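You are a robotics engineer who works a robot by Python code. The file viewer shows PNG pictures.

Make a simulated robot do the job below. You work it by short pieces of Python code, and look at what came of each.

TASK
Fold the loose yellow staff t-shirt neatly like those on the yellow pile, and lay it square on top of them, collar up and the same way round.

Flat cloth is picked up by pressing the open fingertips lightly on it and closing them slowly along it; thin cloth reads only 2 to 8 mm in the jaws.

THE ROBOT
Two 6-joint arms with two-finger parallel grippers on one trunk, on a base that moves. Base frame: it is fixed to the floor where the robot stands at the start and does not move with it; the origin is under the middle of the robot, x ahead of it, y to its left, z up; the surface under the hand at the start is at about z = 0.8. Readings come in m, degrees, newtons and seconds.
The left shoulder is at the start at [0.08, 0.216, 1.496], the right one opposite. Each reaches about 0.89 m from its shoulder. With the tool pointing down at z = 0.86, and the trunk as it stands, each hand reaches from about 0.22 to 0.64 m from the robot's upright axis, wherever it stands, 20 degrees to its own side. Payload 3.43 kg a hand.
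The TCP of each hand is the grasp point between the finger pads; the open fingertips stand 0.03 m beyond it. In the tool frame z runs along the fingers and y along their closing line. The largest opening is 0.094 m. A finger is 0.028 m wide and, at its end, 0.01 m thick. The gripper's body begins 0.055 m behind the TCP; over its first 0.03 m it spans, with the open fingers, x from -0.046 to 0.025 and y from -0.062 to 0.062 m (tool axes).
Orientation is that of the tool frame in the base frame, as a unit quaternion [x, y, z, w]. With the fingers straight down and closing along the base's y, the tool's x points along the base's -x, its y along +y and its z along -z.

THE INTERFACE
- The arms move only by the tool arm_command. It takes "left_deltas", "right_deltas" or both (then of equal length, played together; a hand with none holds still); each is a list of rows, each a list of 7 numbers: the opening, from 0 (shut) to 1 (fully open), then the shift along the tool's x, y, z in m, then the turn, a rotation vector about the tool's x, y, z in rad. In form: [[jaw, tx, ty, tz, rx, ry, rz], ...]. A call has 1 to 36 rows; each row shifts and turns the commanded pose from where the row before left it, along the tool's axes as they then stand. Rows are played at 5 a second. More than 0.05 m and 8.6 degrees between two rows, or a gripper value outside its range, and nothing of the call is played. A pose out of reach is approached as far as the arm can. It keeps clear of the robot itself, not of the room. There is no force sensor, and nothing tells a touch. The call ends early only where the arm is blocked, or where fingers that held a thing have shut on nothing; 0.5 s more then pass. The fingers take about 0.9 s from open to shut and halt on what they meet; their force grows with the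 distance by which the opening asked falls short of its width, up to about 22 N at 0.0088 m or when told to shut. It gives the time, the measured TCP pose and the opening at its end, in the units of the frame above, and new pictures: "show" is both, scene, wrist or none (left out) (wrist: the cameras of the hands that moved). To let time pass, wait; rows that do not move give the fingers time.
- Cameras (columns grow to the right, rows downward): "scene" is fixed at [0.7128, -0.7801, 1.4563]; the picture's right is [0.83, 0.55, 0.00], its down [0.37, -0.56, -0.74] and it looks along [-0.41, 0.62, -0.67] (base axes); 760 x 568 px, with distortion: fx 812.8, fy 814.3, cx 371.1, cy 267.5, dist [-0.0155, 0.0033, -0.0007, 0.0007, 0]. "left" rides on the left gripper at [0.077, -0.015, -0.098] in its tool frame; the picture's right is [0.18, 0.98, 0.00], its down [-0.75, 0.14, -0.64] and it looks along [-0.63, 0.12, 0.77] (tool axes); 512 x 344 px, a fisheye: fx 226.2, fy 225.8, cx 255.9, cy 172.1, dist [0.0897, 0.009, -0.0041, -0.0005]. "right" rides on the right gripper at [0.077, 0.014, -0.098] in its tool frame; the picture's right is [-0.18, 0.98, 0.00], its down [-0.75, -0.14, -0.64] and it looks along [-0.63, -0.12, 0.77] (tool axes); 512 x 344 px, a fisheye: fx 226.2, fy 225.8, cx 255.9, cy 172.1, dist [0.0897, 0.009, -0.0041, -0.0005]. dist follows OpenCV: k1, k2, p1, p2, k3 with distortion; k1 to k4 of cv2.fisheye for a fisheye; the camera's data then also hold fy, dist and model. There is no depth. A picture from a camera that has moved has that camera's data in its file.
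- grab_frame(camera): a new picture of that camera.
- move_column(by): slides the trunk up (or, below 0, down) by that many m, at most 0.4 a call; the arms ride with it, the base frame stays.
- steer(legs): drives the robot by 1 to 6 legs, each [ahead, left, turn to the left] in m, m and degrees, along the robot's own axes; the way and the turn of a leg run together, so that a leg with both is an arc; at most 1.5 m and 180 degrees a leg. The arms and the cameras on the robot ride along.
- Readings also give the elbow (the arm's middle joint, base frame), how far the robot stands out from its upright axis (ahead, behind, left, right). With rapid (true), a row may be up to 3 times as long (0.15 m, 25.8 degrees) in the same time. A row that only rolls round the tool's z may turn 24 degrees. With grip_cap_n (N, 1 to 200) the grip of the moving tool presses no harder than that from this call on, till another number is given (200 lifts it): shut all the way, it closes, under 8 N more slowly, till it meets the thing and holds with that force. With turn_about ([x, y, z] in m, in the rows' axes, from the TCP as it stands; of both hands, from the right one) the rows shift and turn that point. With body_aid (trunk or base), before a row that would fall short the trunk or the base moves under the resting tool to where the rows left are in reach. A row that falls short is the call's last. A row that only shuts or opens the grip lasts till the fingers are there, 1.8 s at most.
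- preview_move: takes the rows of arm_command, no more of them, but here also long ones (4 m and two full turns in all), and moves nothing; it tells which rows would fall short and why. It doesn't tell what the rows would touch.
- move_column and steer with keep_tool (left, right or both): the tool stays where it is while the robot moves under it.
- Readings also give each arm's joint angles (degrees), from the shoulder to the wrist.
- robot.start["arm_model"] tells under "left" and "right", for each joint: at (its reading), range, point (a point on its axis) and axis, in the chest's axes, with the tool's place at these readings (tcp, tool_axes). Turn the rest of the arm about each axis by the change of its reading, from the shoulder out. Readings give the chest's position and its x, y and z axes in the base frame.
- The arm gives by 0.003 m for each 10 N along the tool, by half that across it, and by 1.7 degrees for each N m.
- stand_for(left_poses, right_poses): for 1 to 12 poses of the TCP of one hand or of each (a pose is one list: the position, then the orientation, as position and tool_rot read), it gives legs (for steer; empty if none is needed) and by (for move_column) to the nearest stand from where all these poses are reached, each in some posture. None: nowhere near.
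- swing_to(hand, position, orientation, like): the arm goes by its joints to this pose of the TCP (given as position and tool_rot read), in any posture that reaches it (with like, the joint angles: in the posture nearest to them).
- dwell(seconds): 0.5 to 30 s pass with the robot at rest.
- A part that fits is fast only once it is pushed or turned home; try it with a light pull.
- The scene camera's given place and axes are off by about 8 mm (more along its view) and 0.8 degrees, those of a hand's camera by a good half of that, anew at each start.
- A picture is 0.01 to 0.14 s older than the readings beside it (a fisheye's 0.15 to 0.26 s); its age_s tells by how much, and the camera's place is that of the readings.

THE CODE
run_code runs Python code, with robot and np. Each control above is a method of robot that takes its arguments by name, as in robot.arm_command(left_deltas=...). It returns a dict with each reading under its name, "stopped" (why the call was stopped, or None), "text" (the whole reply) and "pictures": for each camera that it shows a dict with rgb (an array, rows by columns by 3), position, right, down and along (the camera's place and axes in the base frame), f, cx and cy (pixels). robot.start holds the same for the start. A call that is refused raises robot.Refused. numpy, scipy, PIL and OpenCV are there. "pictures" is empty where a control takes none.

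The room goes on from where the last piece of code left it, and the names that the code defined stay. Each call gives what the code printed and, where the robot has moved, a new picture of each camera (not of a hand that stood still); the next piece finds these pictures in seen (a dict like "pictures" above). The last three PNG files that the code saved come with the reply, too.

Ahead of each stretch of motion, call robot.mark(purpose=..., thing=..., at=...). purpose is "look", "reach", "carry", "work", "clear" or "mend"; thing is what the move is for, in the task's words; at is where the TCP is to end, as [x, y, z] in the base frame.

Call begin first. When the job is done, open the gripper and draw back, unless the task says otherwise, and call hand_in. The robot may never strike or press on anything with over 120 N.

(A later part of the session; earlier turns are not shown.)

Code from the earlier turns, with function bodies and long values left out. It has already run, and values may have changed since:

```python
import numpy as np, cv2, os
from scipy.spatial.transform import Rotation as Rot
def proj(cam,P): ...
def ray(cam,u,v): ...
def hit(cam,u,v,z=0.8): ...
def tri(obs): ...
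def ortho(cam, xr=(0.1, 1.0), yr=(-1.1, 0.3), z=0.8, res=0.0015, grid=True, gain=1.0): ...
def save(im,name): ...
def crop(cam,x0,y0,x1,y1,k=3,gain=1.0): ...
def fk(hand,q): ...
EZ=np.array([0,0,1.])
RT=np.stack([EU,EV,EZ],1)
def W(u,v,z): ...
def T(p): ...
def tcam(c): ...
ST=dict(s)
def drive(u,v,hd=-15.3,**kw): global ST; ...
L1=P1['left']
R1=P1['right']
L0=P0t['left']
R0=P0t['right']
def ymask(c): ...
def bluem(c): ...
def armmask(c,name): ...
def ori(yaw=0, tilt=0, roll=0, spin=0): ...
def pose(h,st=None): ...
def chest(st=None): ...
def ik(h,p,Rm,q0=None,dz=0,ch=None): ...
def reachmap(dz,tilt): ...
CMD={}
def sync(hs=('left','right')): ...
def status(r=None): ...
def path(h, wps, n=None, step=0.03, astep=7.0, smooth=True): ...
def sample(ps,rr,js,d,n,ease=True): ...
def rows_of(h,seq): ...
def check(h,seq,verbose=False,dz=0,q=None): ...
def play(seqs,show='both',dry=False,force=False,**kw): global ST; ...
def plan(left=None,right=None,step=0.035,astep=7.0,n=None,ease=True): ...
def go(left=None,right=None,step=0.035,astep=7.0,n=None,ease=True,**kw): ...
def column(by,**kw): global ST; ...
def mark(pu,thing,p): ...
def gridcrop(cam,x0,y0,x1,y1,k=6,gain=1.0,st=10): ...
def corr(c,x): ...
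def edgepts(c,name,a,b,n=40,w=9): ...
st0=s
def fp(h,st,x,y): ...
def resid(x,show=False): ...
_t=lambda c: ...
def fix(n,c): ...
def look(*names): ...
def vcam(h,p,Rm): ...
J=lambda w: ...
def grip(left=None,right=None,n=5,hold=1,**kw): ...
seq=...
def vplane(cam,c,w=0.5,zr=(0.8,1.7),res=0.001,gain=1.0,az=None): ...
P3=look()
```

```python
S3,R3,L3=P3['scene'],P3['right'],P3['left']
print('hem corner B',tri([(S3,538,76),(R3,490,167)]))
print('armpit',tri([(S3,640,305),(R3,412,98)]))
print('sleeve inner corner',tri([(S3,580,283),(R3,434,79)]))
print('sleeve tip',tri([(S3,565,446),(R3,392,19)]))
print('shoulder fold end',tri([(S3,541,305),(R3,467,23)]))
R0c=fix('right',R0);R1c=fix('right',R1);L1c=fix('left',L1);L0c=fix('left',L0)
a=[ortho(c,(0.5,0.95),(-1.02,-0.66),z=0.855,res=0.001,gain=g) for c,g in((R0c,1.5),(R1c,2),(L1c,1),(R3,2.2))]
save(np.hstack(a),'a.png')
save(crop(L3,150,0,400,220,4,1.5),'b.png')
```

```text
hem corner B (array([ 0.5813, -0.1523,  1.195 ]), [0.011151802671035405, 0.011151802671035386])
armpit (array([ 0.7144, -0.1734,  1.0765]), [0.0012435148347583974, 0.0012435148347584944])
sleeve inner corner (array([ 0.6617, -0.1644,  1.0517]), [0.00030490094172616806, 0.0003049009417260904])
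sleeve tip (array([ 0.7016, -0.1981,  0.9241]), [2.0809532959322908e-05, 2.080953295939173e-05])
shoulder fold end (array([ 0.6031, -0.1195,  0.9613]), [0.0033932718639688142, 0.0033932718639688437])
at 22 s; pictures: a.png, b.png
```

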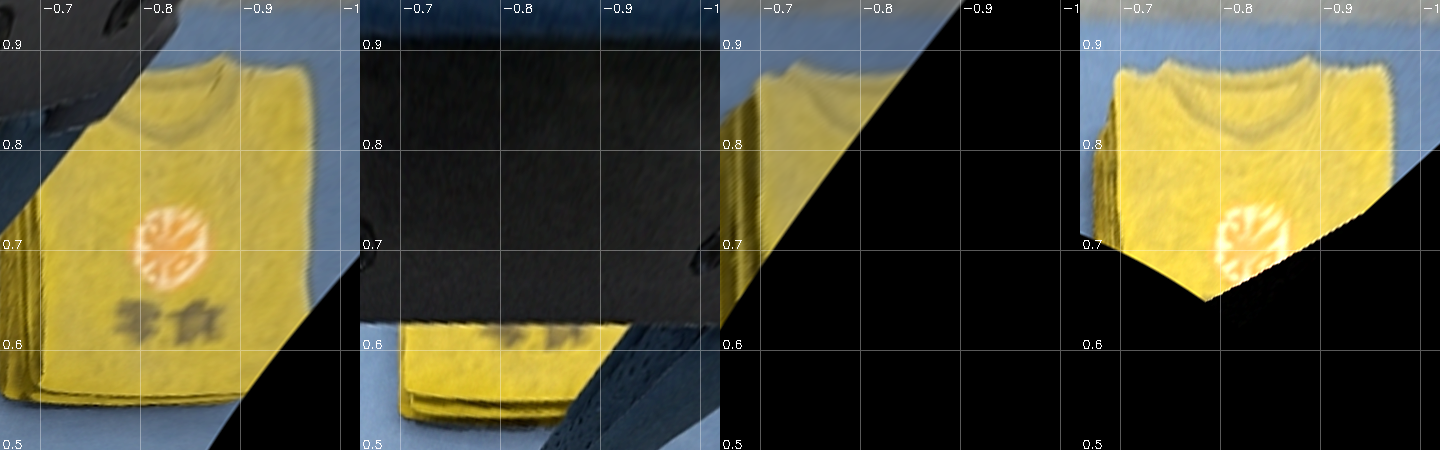

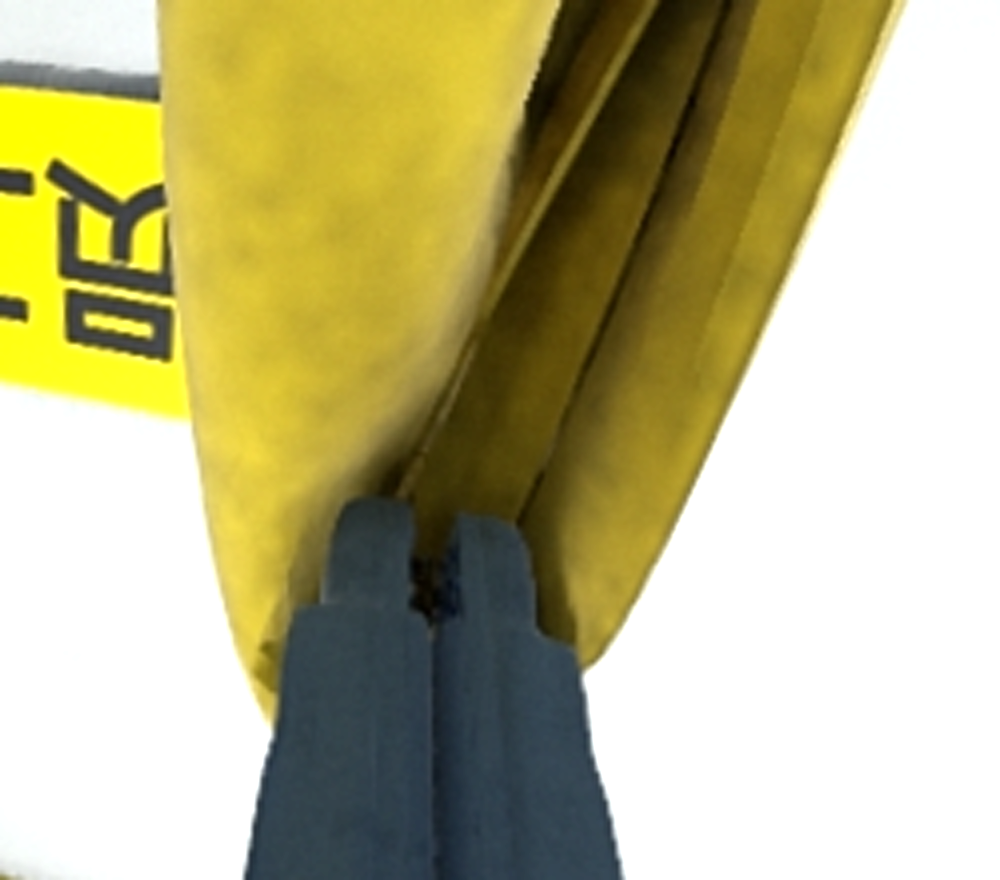

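```python
Sc=P3['scene']
def plane_robot(st,a,b):
    x,y,h=st['robot x, y, heading'];Rr=Rot.from_euler('z',h,degrees=True).as_matrix()
    o=Rr.T@(RT@Sc['position']-[x,y,0]);n=Rr.T@(RT@np.cross(ray(Sc,*a),ray(Sc,*b)));n/=np.linalg.norm(n);return n,n@o
A0=[((350,0),(391,226)),((309,0),(378,233)),((264,0),(281,270)),((208,0),(270,293)),((181,90),(250,302))]
A1=[((258,0),(311,269)),((173,0),(286,285)),((211,0),(248,302)),((180,30),(246,302)),((62,0),(152,355)),((25,0),(139,361)),((0,40),(111,350))]
for i,a in enumerate(A0):
    for j,b in enumerate(A1):
        n0,d0=plane_robot(st0,*a);n1,d1=plane_robot(ST,*b);o=[]
        for z in(0.3,0.8,1.2): o.append(np.linalg.solve([n0[:2],n1[:2]],[d0-n0[2]*z,d1-n1[2]*z]))
        o=np.array(o)
        if np.abs(o).max()<0.35: print(i,j,o.round(3).tolist(),np.linalg.norm(o,axis=1).round(3))
print(ST['stands out'])
save(gridcrop(Sc,0,0,400,420,2,1.3,20),'a.png')
```

```text
0 0 [[0.231, 0.094], [0.123, 0.1], [0.037, 0.105]] [0.249 0.159 0.111]
0 1 [[0.223, 0.104], [0.207, -0.003], [0.195, -0.088]] [0.246 0.207 0.214]
1 0 [[0.241, 0.088], [-0.006, 0.174], [-0.204, 0.244]] [0.257 0.175 0.318]
1 1 [[0.227, 0.102], [0.142, 0.023], [0.073, -0.04]] [0.249 0.144 0.084]
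2 1 [[-0.262, 0.294], [-0.088, 0.113], [0.05, -0.031]] [0.393 0.144 0.059]
2 2 [[-0.131, 0.143], [-0.109, 0.137], [-0.092, 0.132]] [0.194 0.175 0.161]
2 3 [[-0.13, 0.143], [-0.047, 0.065], [0.02, 0.003]] [0.193 0.08  0.021]
2 4 [[0.135, -0.162], [0.154, -0.165], [0.169, -0.168]] [0.211 0.226 0.238]
2 5 [[0.146, -0.175], [0.18, -0.196], [0.208, -0.213]] [0.228 0.266 0.297]
2 6 [[0.176, -0.209], [0.212, -0.233], [0.242, -0.251]] [0.273 0.315 0.348]
3 3 [[-0.214, 0.181], [-0.234, 0.151], [-0.25, 0.128]] [0.281 0.279 0.281]
3 4 [[0.174, -0.176], [0.083, -0.141], [0.011, -0.112]] [0.247 0.163 0.113]
3 5 [[0.186, -0.187], [0.126, -0.18], [0.079, -0.175]] [0.263 0.22  0.192]
3 6 [[0.223, -0.221], [0.173, -0.223], [0.133, -0.224]] [0.314 0.282 0.261]
4 4 [[0.154, -0.169], [-0.051, -0.094], [-0.215, -0.033]] [0.228 0.106 0.217]
4 5 [[0.172, -0.183], [0.023, -0.15], [-0.097, -0.123]] [0.251 0.151 0.157]
4 6 [[0.222, -0.221], [0.093, -0.203], [-0.01, -0.189]] [0.313 0.223 0.19 ]
[0.67, 0.36, 0.34, 0.48]
at 22 s; pictures: a.png
```

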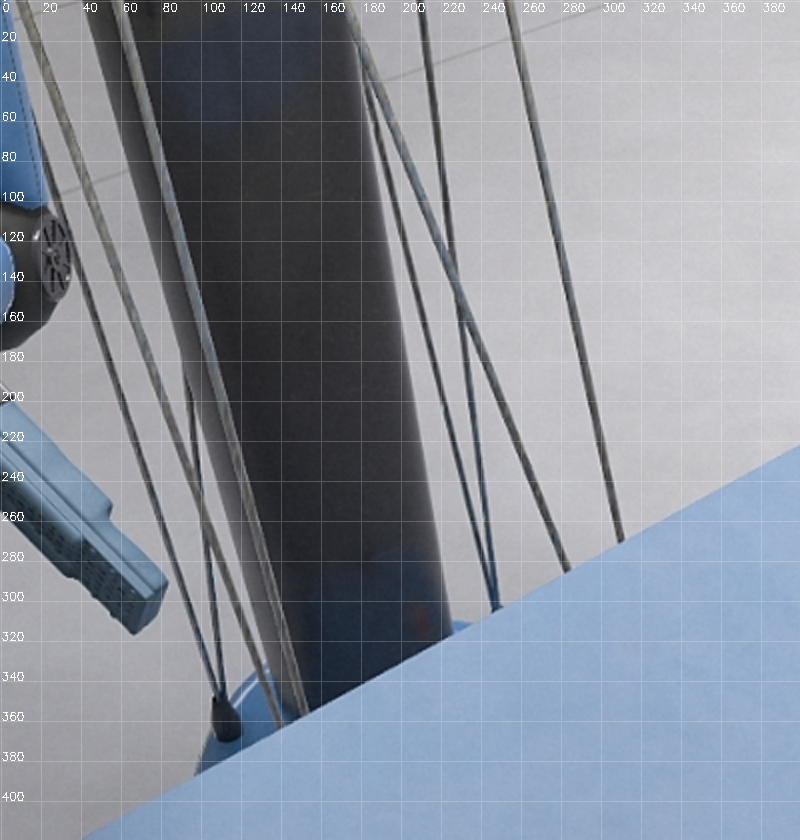

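```python
seq=plan(left=[((0.655,-0.11,1.645),None,0),((0.67,-0.12,1.67),None,0),((0.68,-0.13,1.69),None,0)],
         right=[((0.50,-0.38,1.09),ori(5,72),1),((0.52,-0.24,1.04),ori(-3,92),0.9),((0.55,-0.15,1.02),ori(-3,110),0.8)],step=0.035,astep=6)
check('right',seq['right'],True);check('left',seq['left'])
print(robot.preview_move(right_deltas=rows_of('right',seq['right']),left_deltas=rows_of('left',seq['left']))['text'])
```

```text
right 0 [ 0.5   -0.512  1.126] [ 37.   3.   0. 131.  42. -88. -34.] err 0.0
right 1 [ 0.5   -0.478  1.118] [ 32.  -3.   0. 134.  38. -79. -32.] err 0.0
right 2 [ 0.5   -0.445  1.109] [ 25.  -9.   0. 136.  33. -69. -29.] err 0.0
right 3 [ 0.5   -0.413  1.1  ] [ 17. -14.   0. 136.  27. -58. -24.] err 0.0
right 4 [ 0.5  -0.38  1.09] [  7. -17.   0. 135.  16. -47. -15.] err 0.0
right 5 [ 0.501 -0.348  1.079] [ -2. -20.   0. 132.   1. -35.  -2.] err 0.0
right 6 [ 0.505 -0.316  1.067] [-12. -20.   0. 127. -23. -28.  22.] err 0.0
right 7 [ 0.511 -0.284  1.054] [-21. -18.   0. 120. -53. -27.  52.] err 0.0
right 8 [ 0.517 -0.253  1.044] [-28. -15.   0. 113. -77. -31.  75.] err 0.0
right 9 [ 0.524 -0.222  1.035] [-33. -11.   0. 105. -94. -36.  91.] err 0.0
right 10 [ 0.533 -0.193  1.028] [ -37.   -7.    0.   96. -109.  -41.  105.] err 0.0
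right 11 [ 0.544 -0.164  1.022] [ -39.   -1.    0.   85. -120.  -47.  116.] err 0.0
right 12 [ 0.55 -0.15  1.02] [ -40.    2.    0.   79. -125.  -51.  120.] err 0.0
right rows 13 bad 0 max joint step 30.2 end [ -40.    2.    0.   79. -125.  -51.  120.]
left rows 13 bad 0 max joint step 1.8 end [-22.  80.   0.  96. -12. -84.   1.]
every row is in reach
at 22 s; pictures: scene
```

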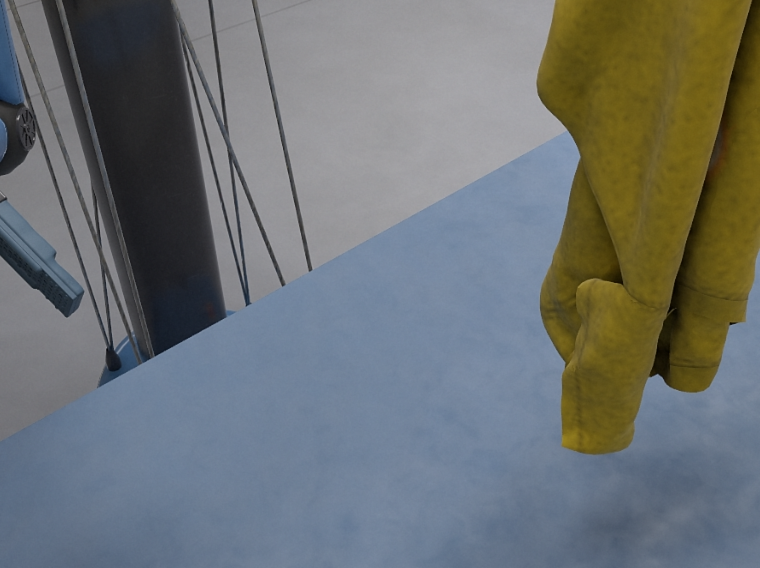

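```python
mark('reach','shoulder of the loose t-shirt',(0.53,-0.15,1.015))
seq=plan(left=[((0.655,-0.11,1.645),None,0),((0.67,-0.12,1.67),None,0),((0.68,-0.13,1.69),None,0)],
         right=[((0.50,-0.38,1.09),ori(5,72),1),((0.515,-0.24,1.04),ori(-3,92),1),((0.53,-0.15,1.015),ori(-3,108),1)],n=19)
r=play(seq)
P4=look()
save(np.hstack([vplane(P4['right'],(0.66,-0.14),w=0.4,zr=(0.9,1.4),res=0.0006,gain=2.0),vplane(P4['scene'],(0.66,-0.14),w=0.4,zr=(0.85,1.35),res=0.0006,gain=1.4)]),'a.png')
```

```text
left rows 19 bad 0 max joint step 1.3 end [-22.  80.   0.  96. -12. -84.   1.]
right rows 19 bad 0 max joint step 19.9 end [ -42.   -1.    0.   83. -121.  -52.  117.]
left [ 0.6806 -0.1304  1.6889] err [ 0.6 -0.4 -1.1] z-axis [ 0.98 -0.17  0.03] open 0.0049 [-21.7, 80.0, 0.0, 95.5, -11.8, -83.7, 0.9]
right [ 0.5288 -0.1498  1.0145] err [-1.2  0.2 -0.5] z-axis [ 0.95 -0.05  0.31] open 0.0939 [-42.3, -1.1, 0.0, 82.9, -121.0, -51.8, 116.8]
t 26.4 chest [ 0.003 -0.152  1.396]
at 27 s; pictures: scene, right, left, a.png
```

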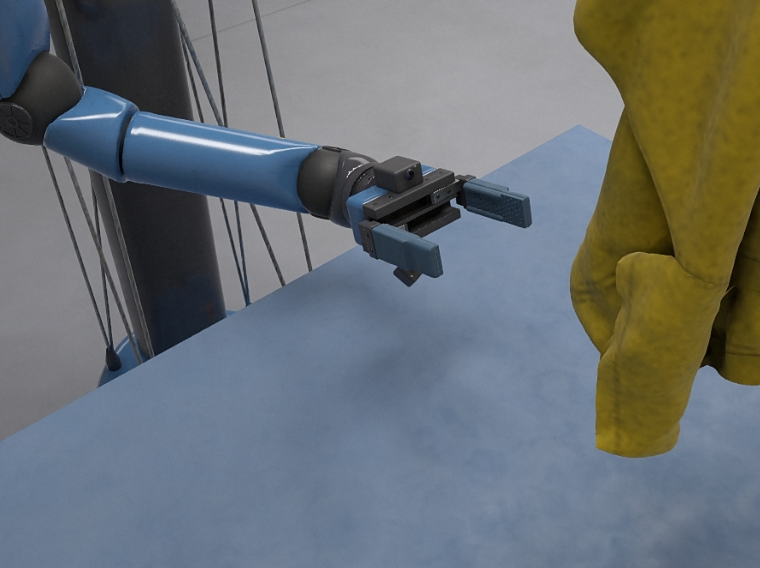

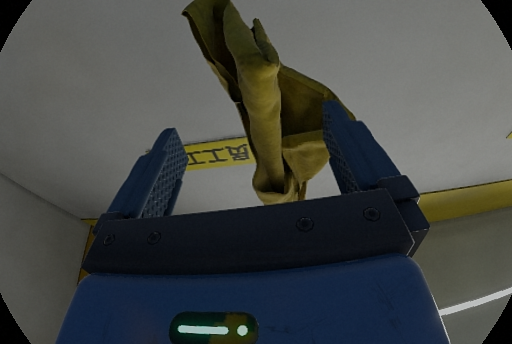

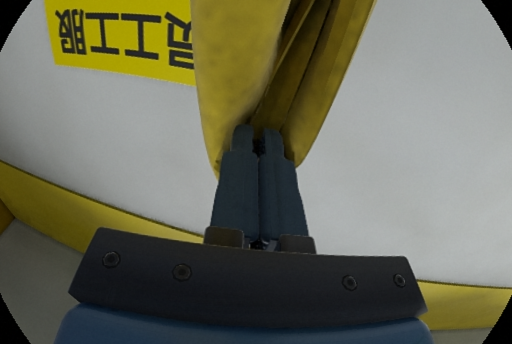

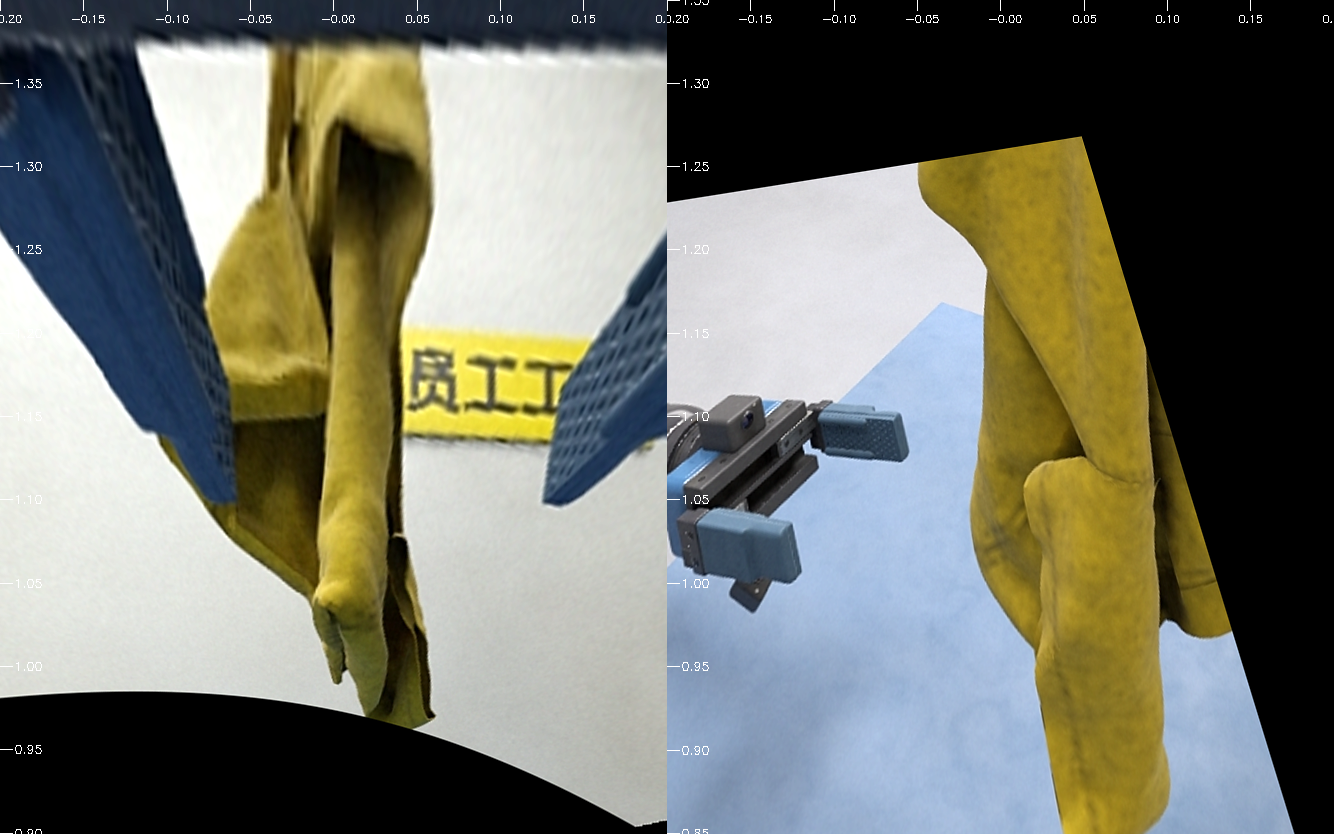

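```python
P4=look('scene','right')
save(gridcrop(P4['right'],170,0,370,140,6,2.6,10),'a.png')
save(gridcrop(P4['scene'],550,200,760,470,4,1.5,20),'b.png')
for uv in((571,290),(574,305),(572,275)):
    print(uv,tri([(P4['scene'],*uv),(P4['right'],270,64)]))
```

```text
(571, 290) (array([ 0.6393, -0.1379,  1.02  ]), [0.005531538075802756, 0.005531538075802758])
(574, 305) (array([ 0.6463, -0.1412,  1.0187]), [0.011274135132453213, 0.011274135132453216])
(572, 275) (array([ 0.6362, -0.1348,  1.0241]), [0.0004163952782104417, 0.00041639527821043257])
at 27 s; pictures: a.png, b.png
```

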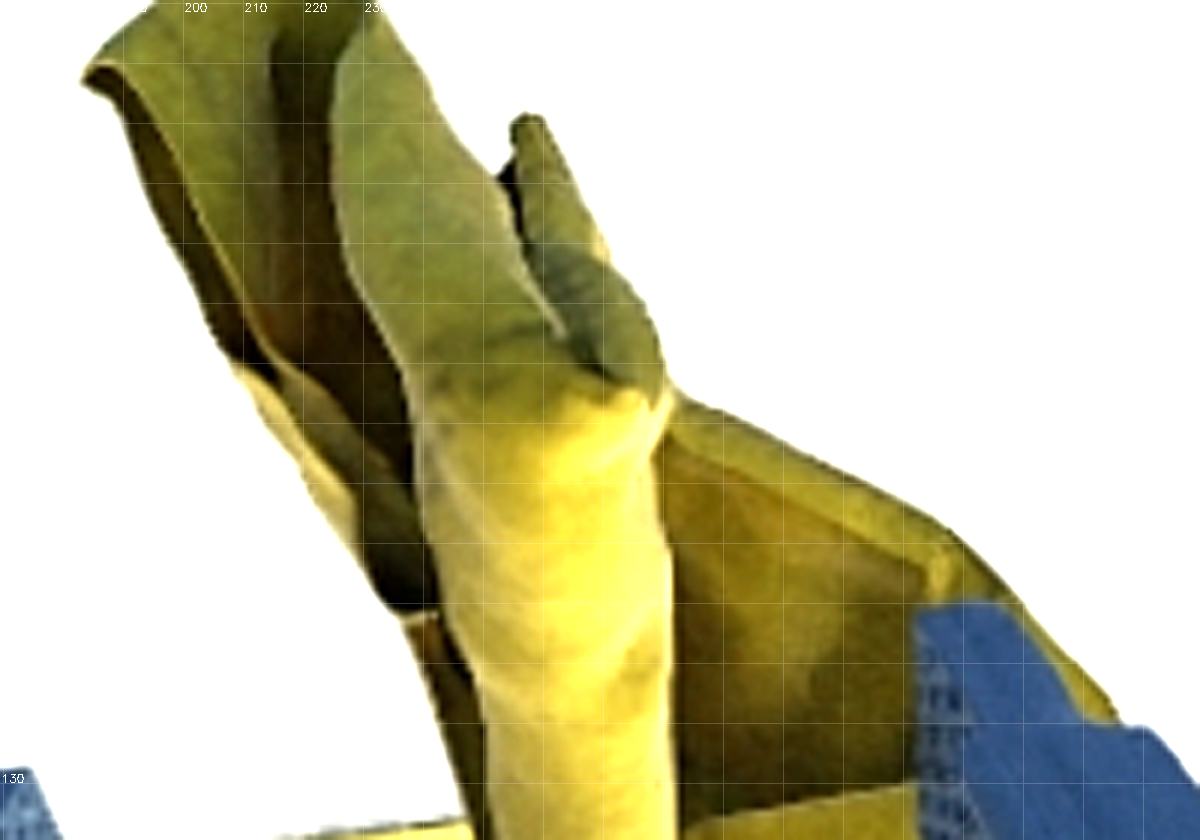

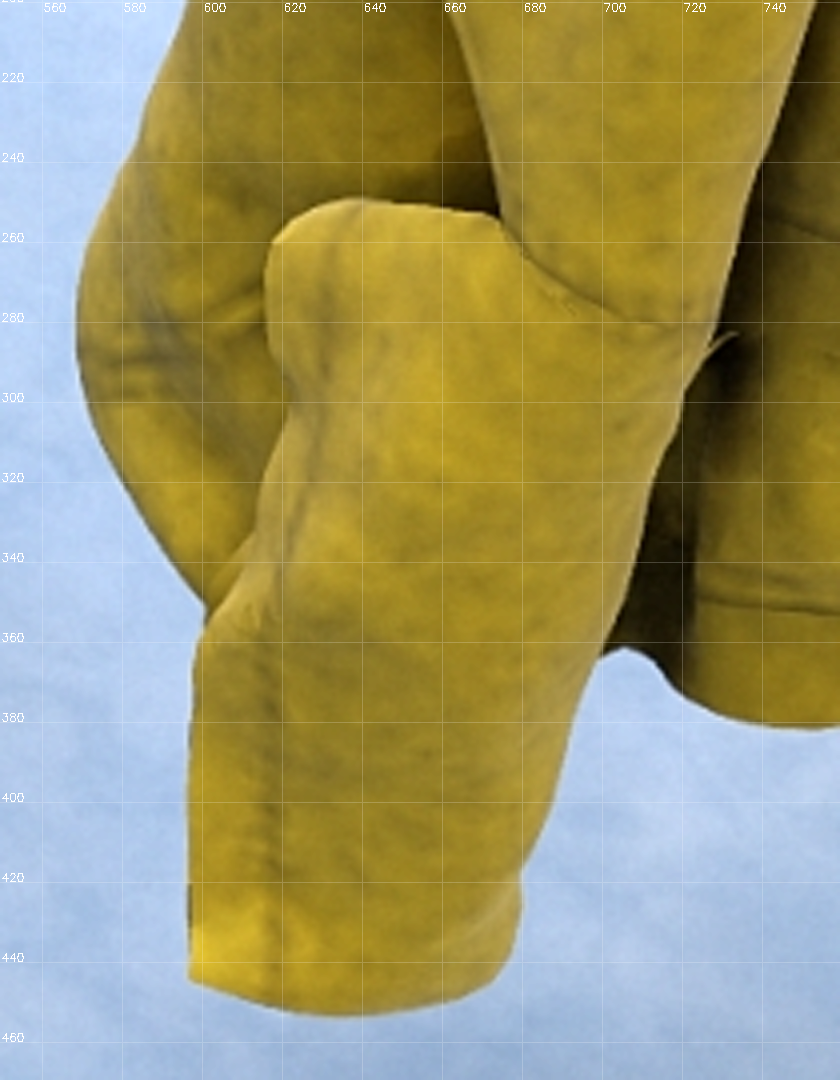

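```python
mark('reach','shoulder of the loose t-shirt',(0.643,-0.147,1.028))
r=go(right=[((0.60,-0.146,1.015),ori(-4,113),0.9),((0.643,-0.147,1.028),ori(-4,115),0.72)],n=6)
P5=look('scene','right')
save(gridcrop(P5['right'],150,30,370,220,5,2.6,10),'a.png')
```

```text
right rows 6 bad 0 max joint step 6.0 end [ -32.   18.    0.   57. -139.  -54.  135.]
left [ 0.6807 -0.1306  1.6888] err [ 0.7 -0.6 -1.2] z-axis [ 0.98 -0.18  0.03] open 0.0049 [-21.7, 79.9, 0.0, 95.5, -11.7, -83.7, 0.9]
right [ 0.6416 -0.1477  1.0283] err [-1.4 -0.7  0.3] z-axis [ 0.91 -0.06  0.42] open 0.0673 [-32.0, 17.2, 0.0, 57.8, -138.6, -52.8, 135.2]
t 28.8 chest [ 0.003 -0.152  1.396]
at 29 s; pictures: scene, right, a.png
```

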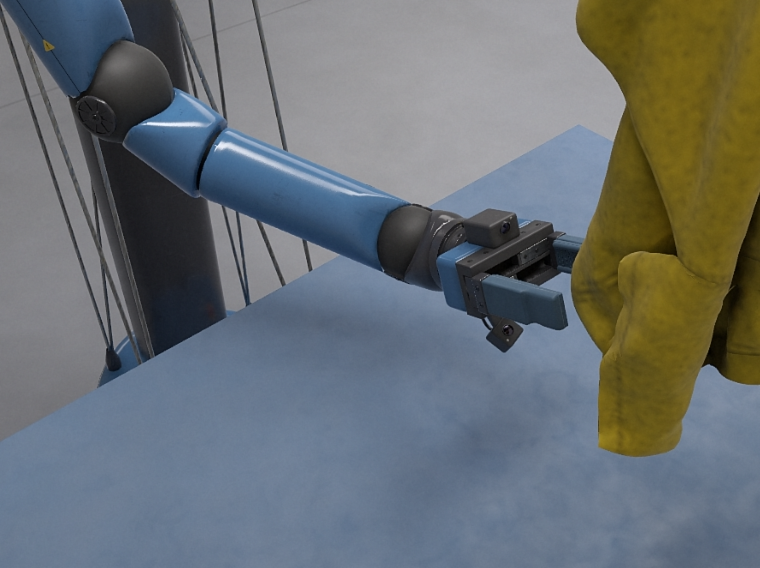

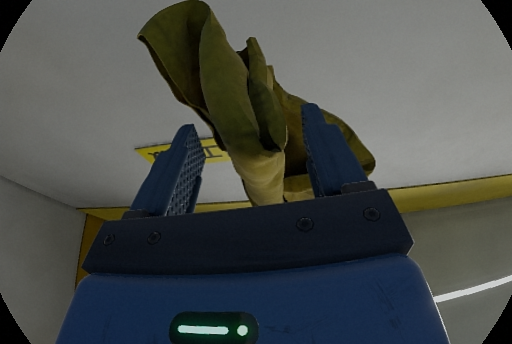

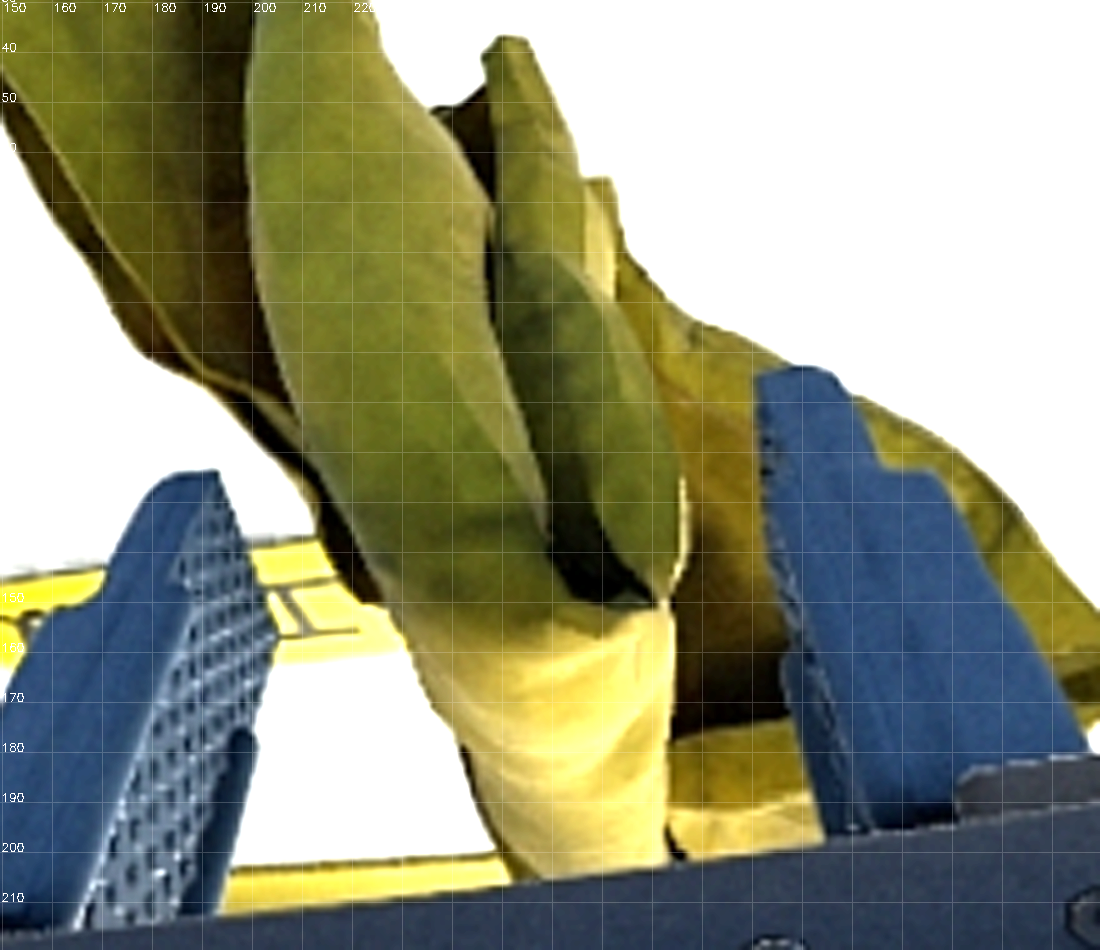

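```python
mark('work','shoulder of the loose t-shirt',(0.643,-0.147,1.028))
r=grip(right=0,n=4,hold=2)
```

```text
right rows 6 bad 0 max joint step 1.1 end [ -32.   18.    0.   57. -139.  -54.  135.]
left [ 0.6808 -0.1305  1.6888] err [ 0.8 -0.5 -1.2] z-axis [ 0.98 -0.18  0.03] open 0.0049 [-21.7, 79.9, 0.0, 95.5, -11.7, -83.7, 0.9]
right [ 0.6418 -0.1474  1.028 ] err [-1.2 -0.4  0. ] z-axis [ 0.9  -0.06  0.42] open 0.0057 [-32.0, 17.3, 0.0, 57.5, -138.6, -53.1, 135.5]
t 36.4 chest [ 0.003 -0.152  1.396]
at 36 s; pictures: scene, right
```

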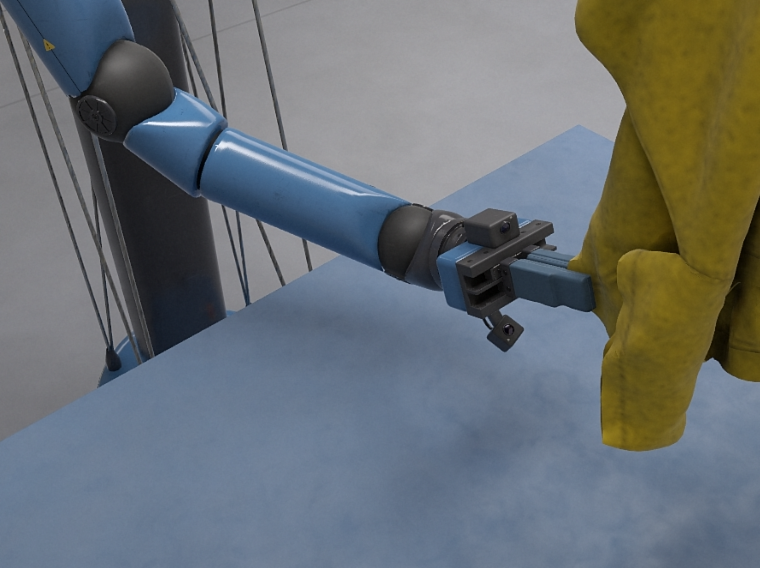

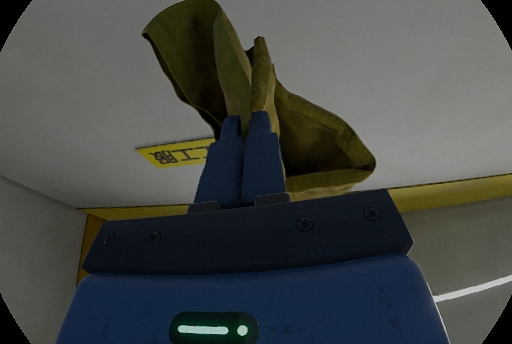

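```python
mark('work','loose yellow t-shirt',(0.66,-0.19,1.53))
seq=plan(left=[((0.76,0.02,1.56),ori(-8,88),0),((0.80,0.11,1.32),ori(-5,72),0),((0.72,0.07,1.05),ori(-10,48),0)],
         right=[((0.61,-0.21,1.12),ori(-2,92),0),((0.61,-0.26,1.31),ori(3,72),0),((0.66,-0.19,1.53),ori(8,76),0)],step=0.036,astep=5)
print([round(float(np.linalg.norm(a[0]-b[0])),2) for a,b in zip(seq['left'],seq['right'])])
r=play(seq)
```

```text
[0.65, 0.63, 0.6, 0.58, 0.56, 0.53, 0.51, 0.49, 0.46, 0.45, 0.43, 0.42, 0.42, 0.42, 0.42, 0.42, 0.43, 0.44, 0.45, 0.48, 0.5, 0.53, 0.55]
left rows 23 bad 0 max joint step 4.1 end [  4.  25.   0.  91.  11. -69. -13.]
right rows 23 bad 0 max joint step 16.9 end [-22.  63.   0. 111. -13. -99.   1.]
left [0.7191 0.0702 1.0492] err [-0.9  0.2 -0.8] z-axis [ 0.73 -0.13 -0.67] open 0.0049 [4.0, 24.6, 0.0, 91.2, 10.9, -69.2, -13.3]
right [ 0.6586 -0.1901  1.5295] err [-1.4 -0.1 -0.5] z-axis [ 0.96  0.14 -0.24] open 0.0057 [-21.7, 63.4, 0.0, 111.3, -13.2, -98.8, 1.2]
t 41.6 chest [ 0.004 -0.152  1.396]
at 42 s; pictures: scene, right, left
```

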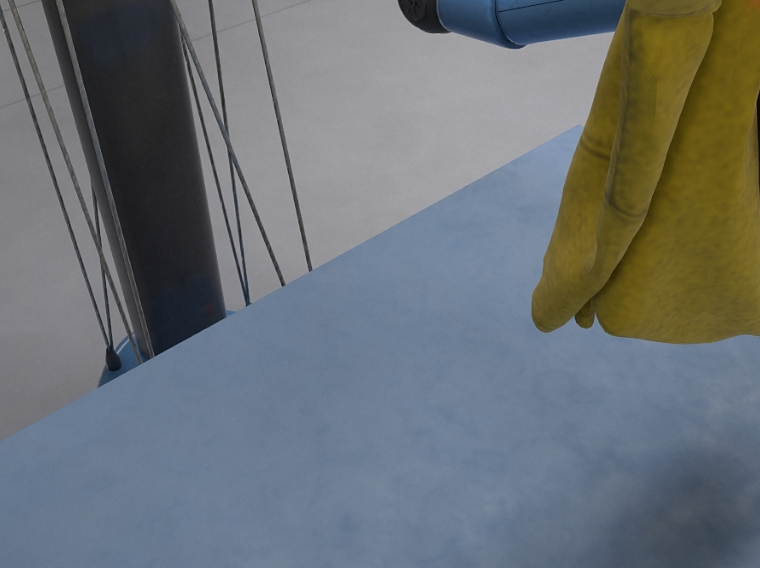

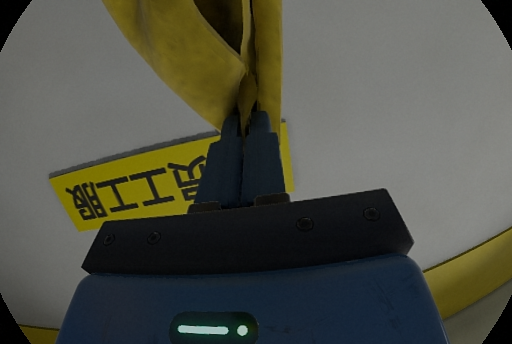

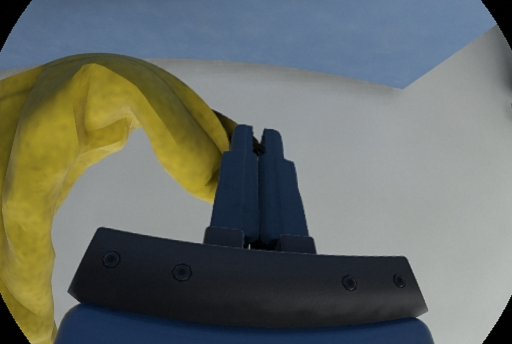

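```python
mark('clear','hem of the loose t-shirt',(0.54,0.07,1.15))
p,Rm,_=CMD['left']
seq=plan(left=[((0.64,0.10,1.09),ori(-16,54),1),((0.54,0.07,1.15),ori(-28,62),1)],step=0.03,astep=5)
seq['left']=[(p,Rm,0.3),(p,Rm,0.6),(p,Rm,0.9)]+[(a,b,1.0) for a,b,c in seq['left']]
r=play(seq)
```

```text
left rows 12 bad 0 max joint step 6.0 end [ 17.   5.   0. 132.  39. -86. -29.]
left [0.5397 0.0699 1.1494] err [-0.3 -0.1 -0.6] z-axis [ 0.78 -0.41 -0.47] open 0.0939 [17.2, 5.0, 0.0, 132.4, 38.8, -85.8, -28.6]
right [ 0.6585 -0.1901  1.5292] err [-1.5 -0.1 -0.8] z-axis [ 0.96  0.14 -0.24] open 0.0057 [-21.7, 63.4, 0.0, 111.3, -13.2, -98.8, 1.2]
t 45.7 chest [ 0.003 -0.152  1.396]
at 46 s; pictures: scene, left
```

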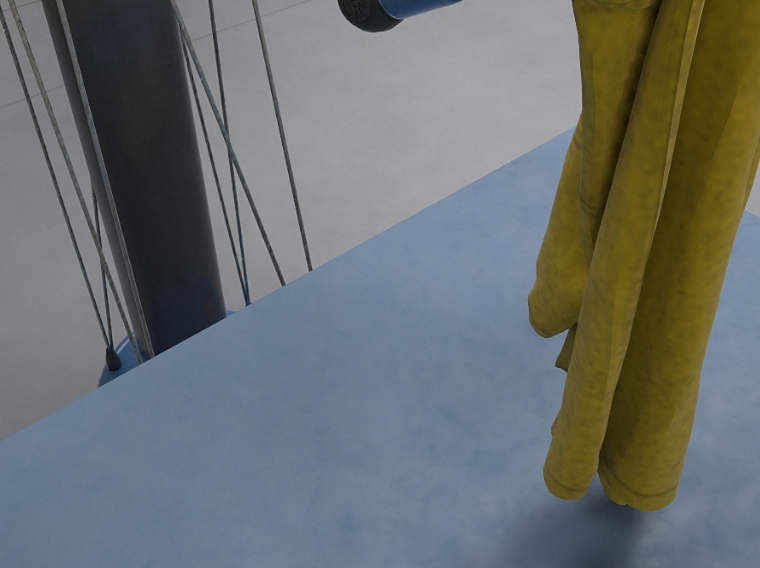

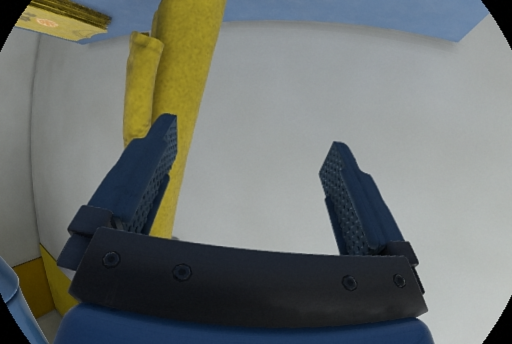

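```python
P6=look()
save(np.hstack([vplane(P6['left'],(0.68,-0.19),w=0.45,zr=(0.78,1.6),res=0.0008,gain=1.3),vplane(P6['scene'],(0.68,-0.19),w=0.45,zr=(0.78,1.6),res=0.0008,gain=1.4)]),'a.png')
```

```text
at 48 s; pictures: a.png
```

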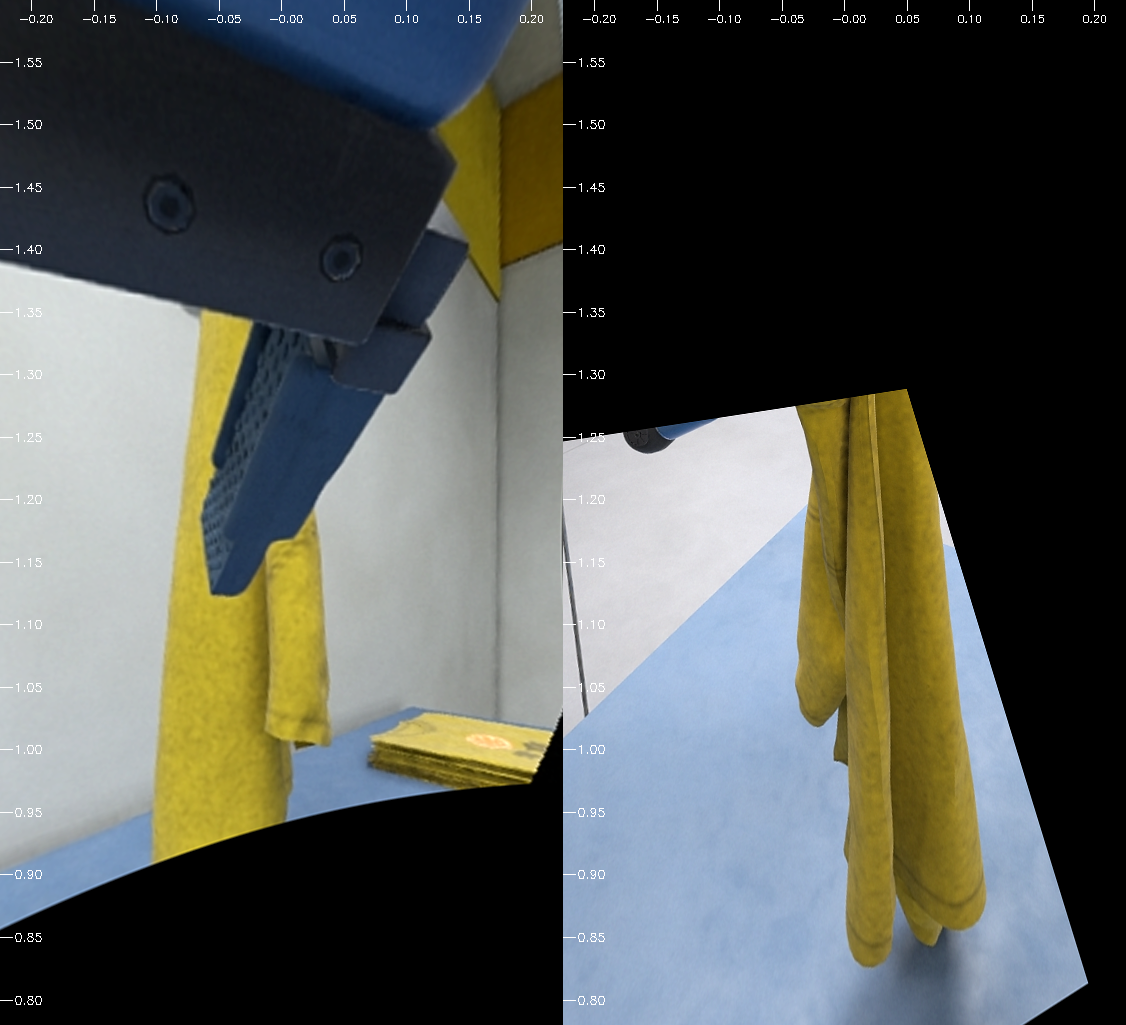

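```python
mark('reach','other shoulder of the loose t-shirt',(0.55,-0.11,1.165))
r=go(left=[((0.55,-0.11,1.165),ori(-30,85),1)],step=0.028,astep=5)
P7=look()
save(np.hstack([vplane(P7['left'],(0.65,-0.17),w=0.36,zr=(1.0,1.5),res=0.0005,gain=1.3),vplane(P7['scene'],(0.65,-0.17),w=0.3,zr=(0.9,1.4),res=0.0005,gain=1.5)]),'a.png')
```

```text
left rows 8 bad 0 max joint step 6.4 end [-14.  -3.   0. 128.  24. -43. -20.]
left [ 0.5495 -0.1099  1.1645] err [-0.5  0.1 -0.5] z-axis [ 0.86 -0.5  -0.09] open 0.0939 [-13.6, -3.3, 0.0, 128.1, 24.5, -42.8, -19.9]
right [ 0.6583 -0.1901  1.5293] err [-1.7 -0.1 -0.7] z-axis [ 0.96  0.14 -0.24] open 0.0057 [-21.7, 63.4, 0.0, 111.3, -13.2, -98.8, 1.2]
t 49.7 chest [ 0.003 -0.152  1.396]
at 50 s; pictures: scene, left, a.png
```

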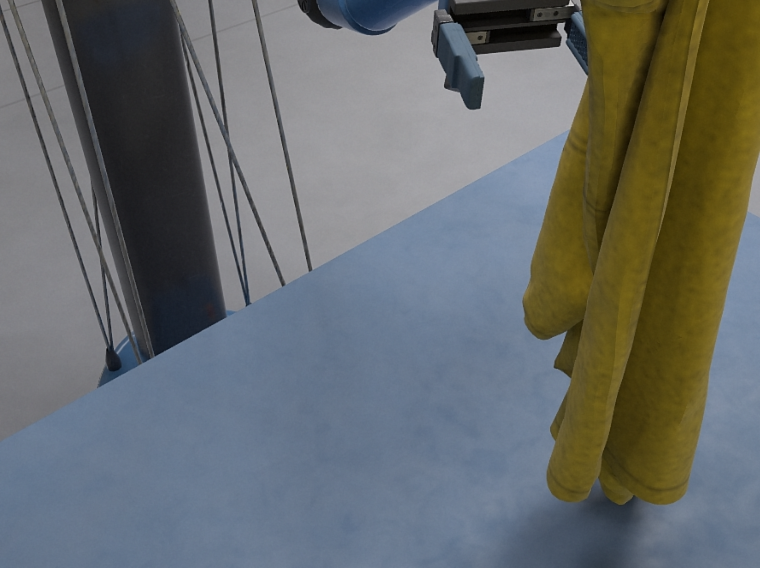

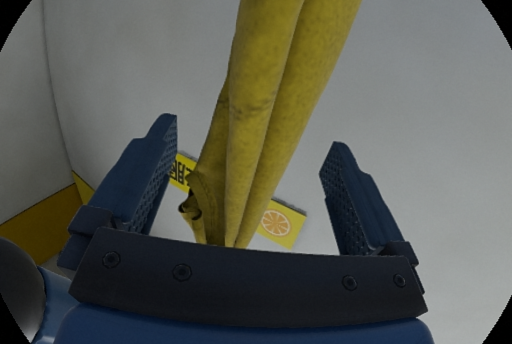

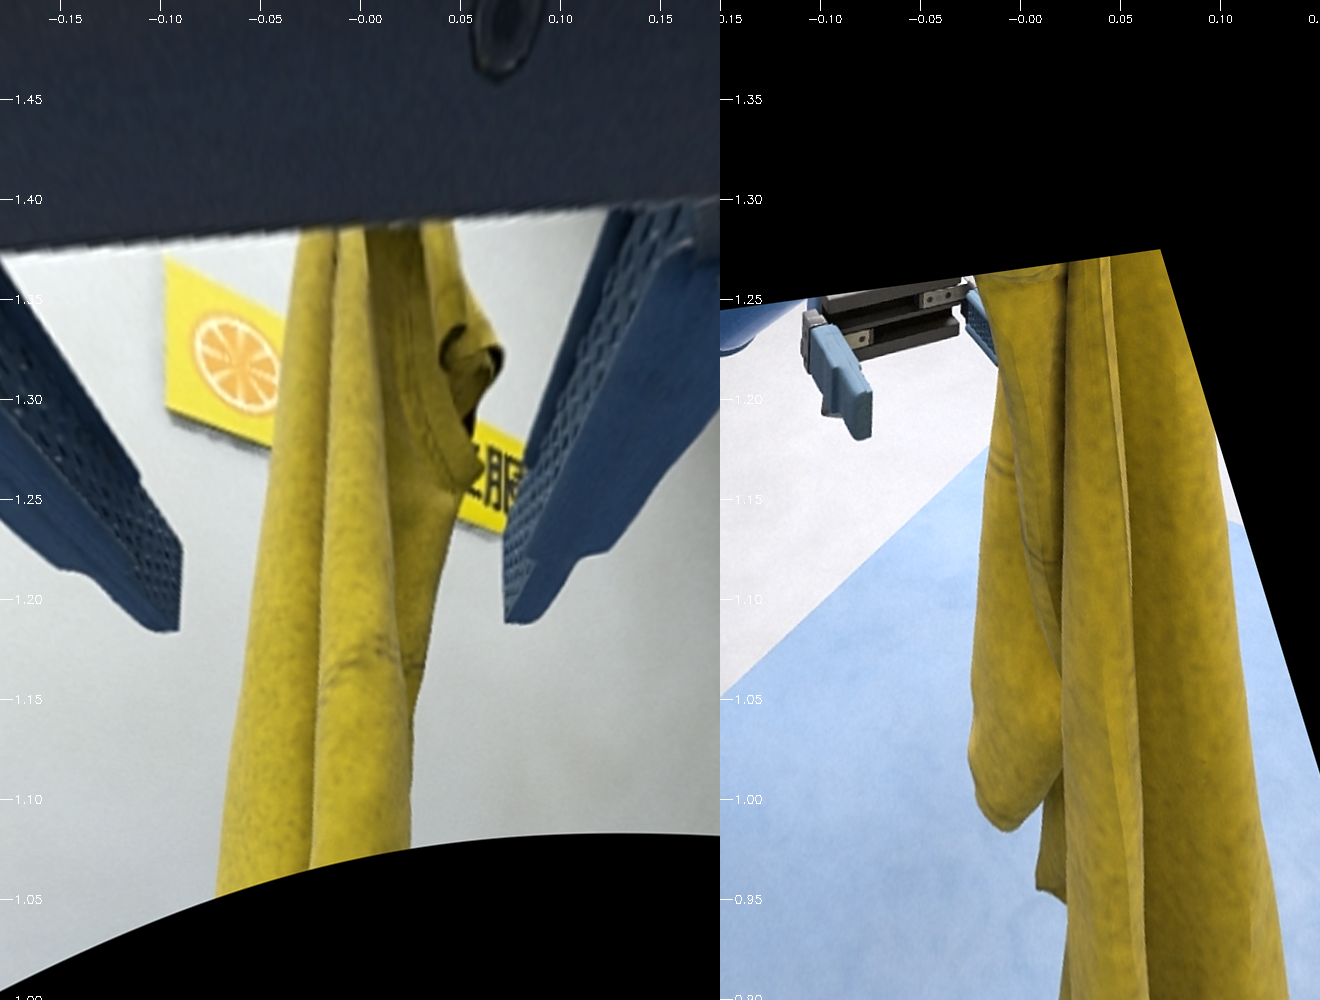

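```python
P7=look('scene','left')
save(gridcrop(P7['left'],160,40,340,250,5,1.5,10),'a.png')
save(gridcrop(P7['scene'],510,0,700,350,3,1.7,20),'b.png')
```

```text
at 50 s; pictures: a.png, b.png
```

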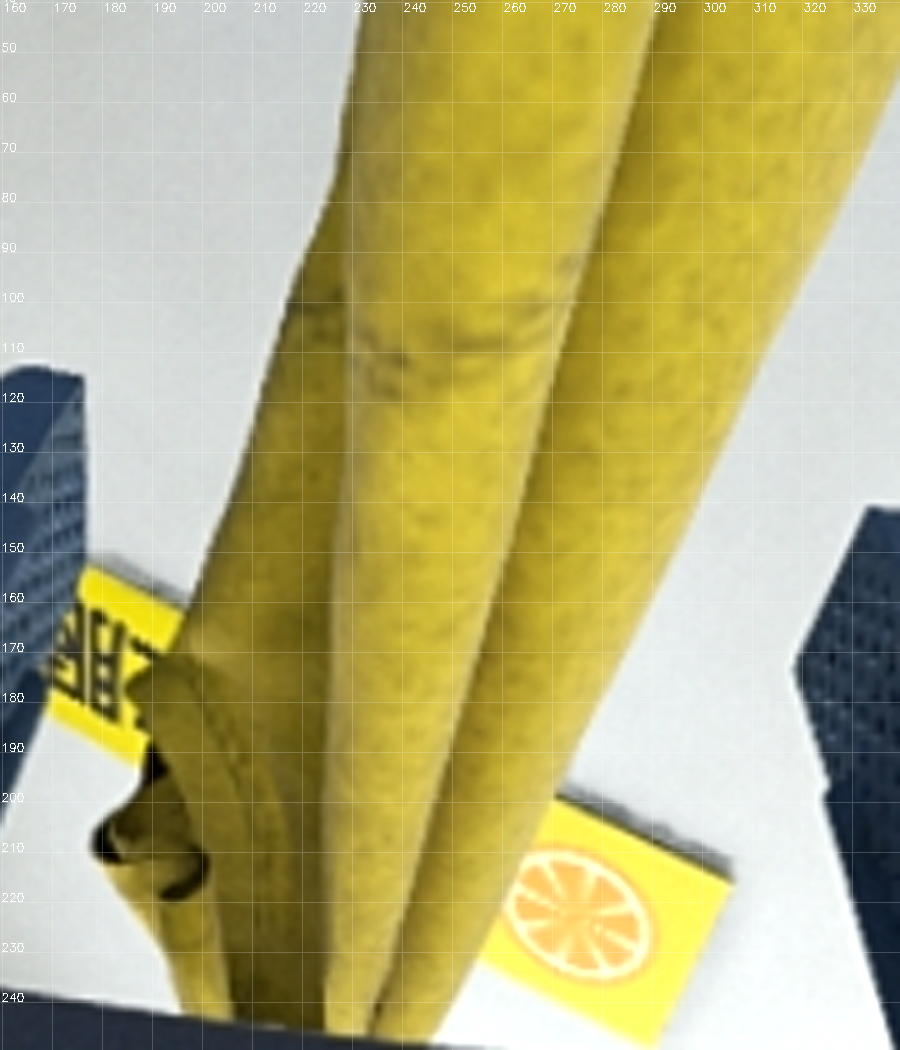

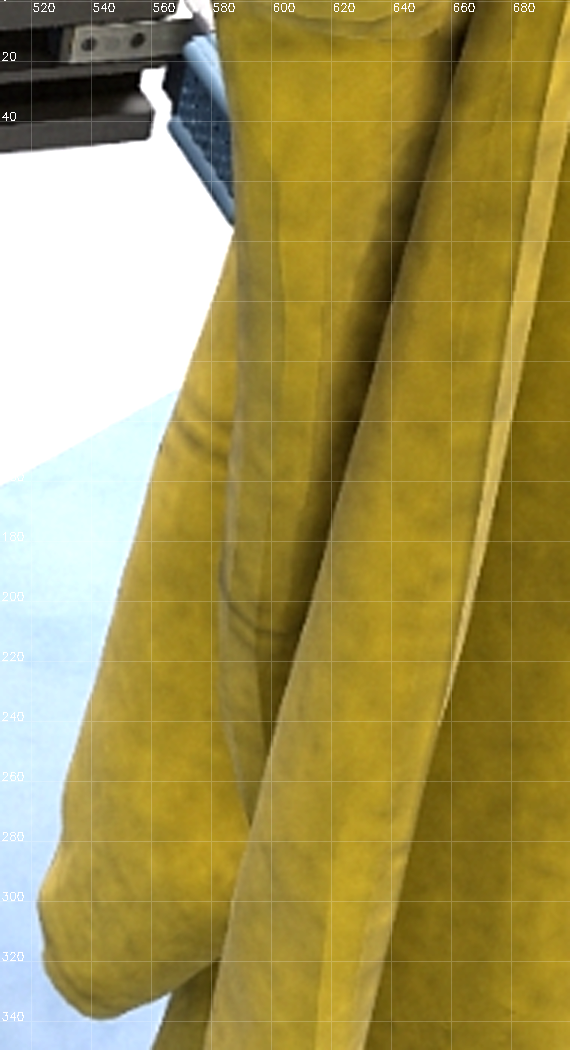

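```python
S7,L7=P7['scene'],P7['left']
print('shoulder tip',tri([(L7,217.5,103),(S7,583,192)]),tri([(L7,217.5,103),(S7,583,199)]))
print('pleat seam',tri([(L7,231,110),(S7,568,136)]),tri([(L7,240,114),(S7,566,140)]))
print('neck',tri([(L7,195,169),(S7,582,5)]))
for uv in((217.5,103),(229,106),(250,110),(273,98),(195,169)):
    d=ray(L7,*uv);print(uv,[ (L7['position']+d*t).round(3).tolist() for t in(0.18,0.22,0.26)])
for uv in((583,195),(600,212),(568,138),(585,152),(612,205),(582,5),(660,8)):
    print(uv,[hit(S7,*uv,z).round(3).tolist() for z in((1.15,1.17,1.19) if uv[1]>50 else (1.26,1.28))])
```

```text
shoulder tip (array([ 0.6962, -0.2425,  1.194 ]), [0.0016636526344525088, 0.0016636526344525485]) (array([ 0.7007, -0.2469,  1.1951]), [0.0030053911938591055, 0.0030053911938590335])
pleat seam (array([ 0.639 , -0.1829,  1.174 ]), [0.0014146584470976335, 0.0014146584470976942]) (array([ 0.6326, -0.1717,  1.168 ]), [0.003278962833113916, 0.0032789628331138547])
neck (array([ 0.6828, -0.2597,  1.3013]), [0.0016956950775760442, 0.0016956950775761613])
(217.5, 103) [[0.603, -0.174, 1.156], [0.634, -0.196, 1.169], [0.664, -0.218, 1.182]]
(229, 106) [[0.608, -0.167, 1.157], [0.639, -0.187, 1.17], [0.671, -0.207, 1.183]]
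(250, 110) [[0.616, -0.152, 1.157], [0.649, -0.169, 1.17], [0.683, -0.186, 1.184]]
(273, 98) [[0.626, -0.139, 1.145], [0.661, -0.154, 1.155], [0.697, -0.168, 1.166]]
(195, 169) [[0.576, -0.17, 1.202], [0.6, -0.191, 1.226], [0.625, -0.212, 1.249]]
(583, 195) [[0.666, -0.194, 1.15], [0.681, -0.218, 1.17], [0.696, -0.242, 1.19]]
(600, 212) [[0.684, -0.2, 1.15], [0.698, -0.224, 1.17], [0.711, -0.248, 1.19]]
(568, 138) [[0.618, -0.15, 1.15], [0.636, -0.177, 1.17], [0.654, -0.204, 1.19]]
(585, 152) [[0.637, -0.155, 1.15], [0.653, -0.181, 1.17], [0.67, -0.208, 1.19]]
(612, 205) [[0.685, -0.189, 1.15], [0.698, -0.213, 1.17], [0.711, -0.238, 1.19]]
(582, 5) [[0.632, -0.182, 1.26], [0.658, -0.221, 1.28]]
(660, 8) [[0.663, -0.151, 1.26], [0.686, -0.193, 1.28]]
at 50 s; pictures: none, as the robot has not moved
```

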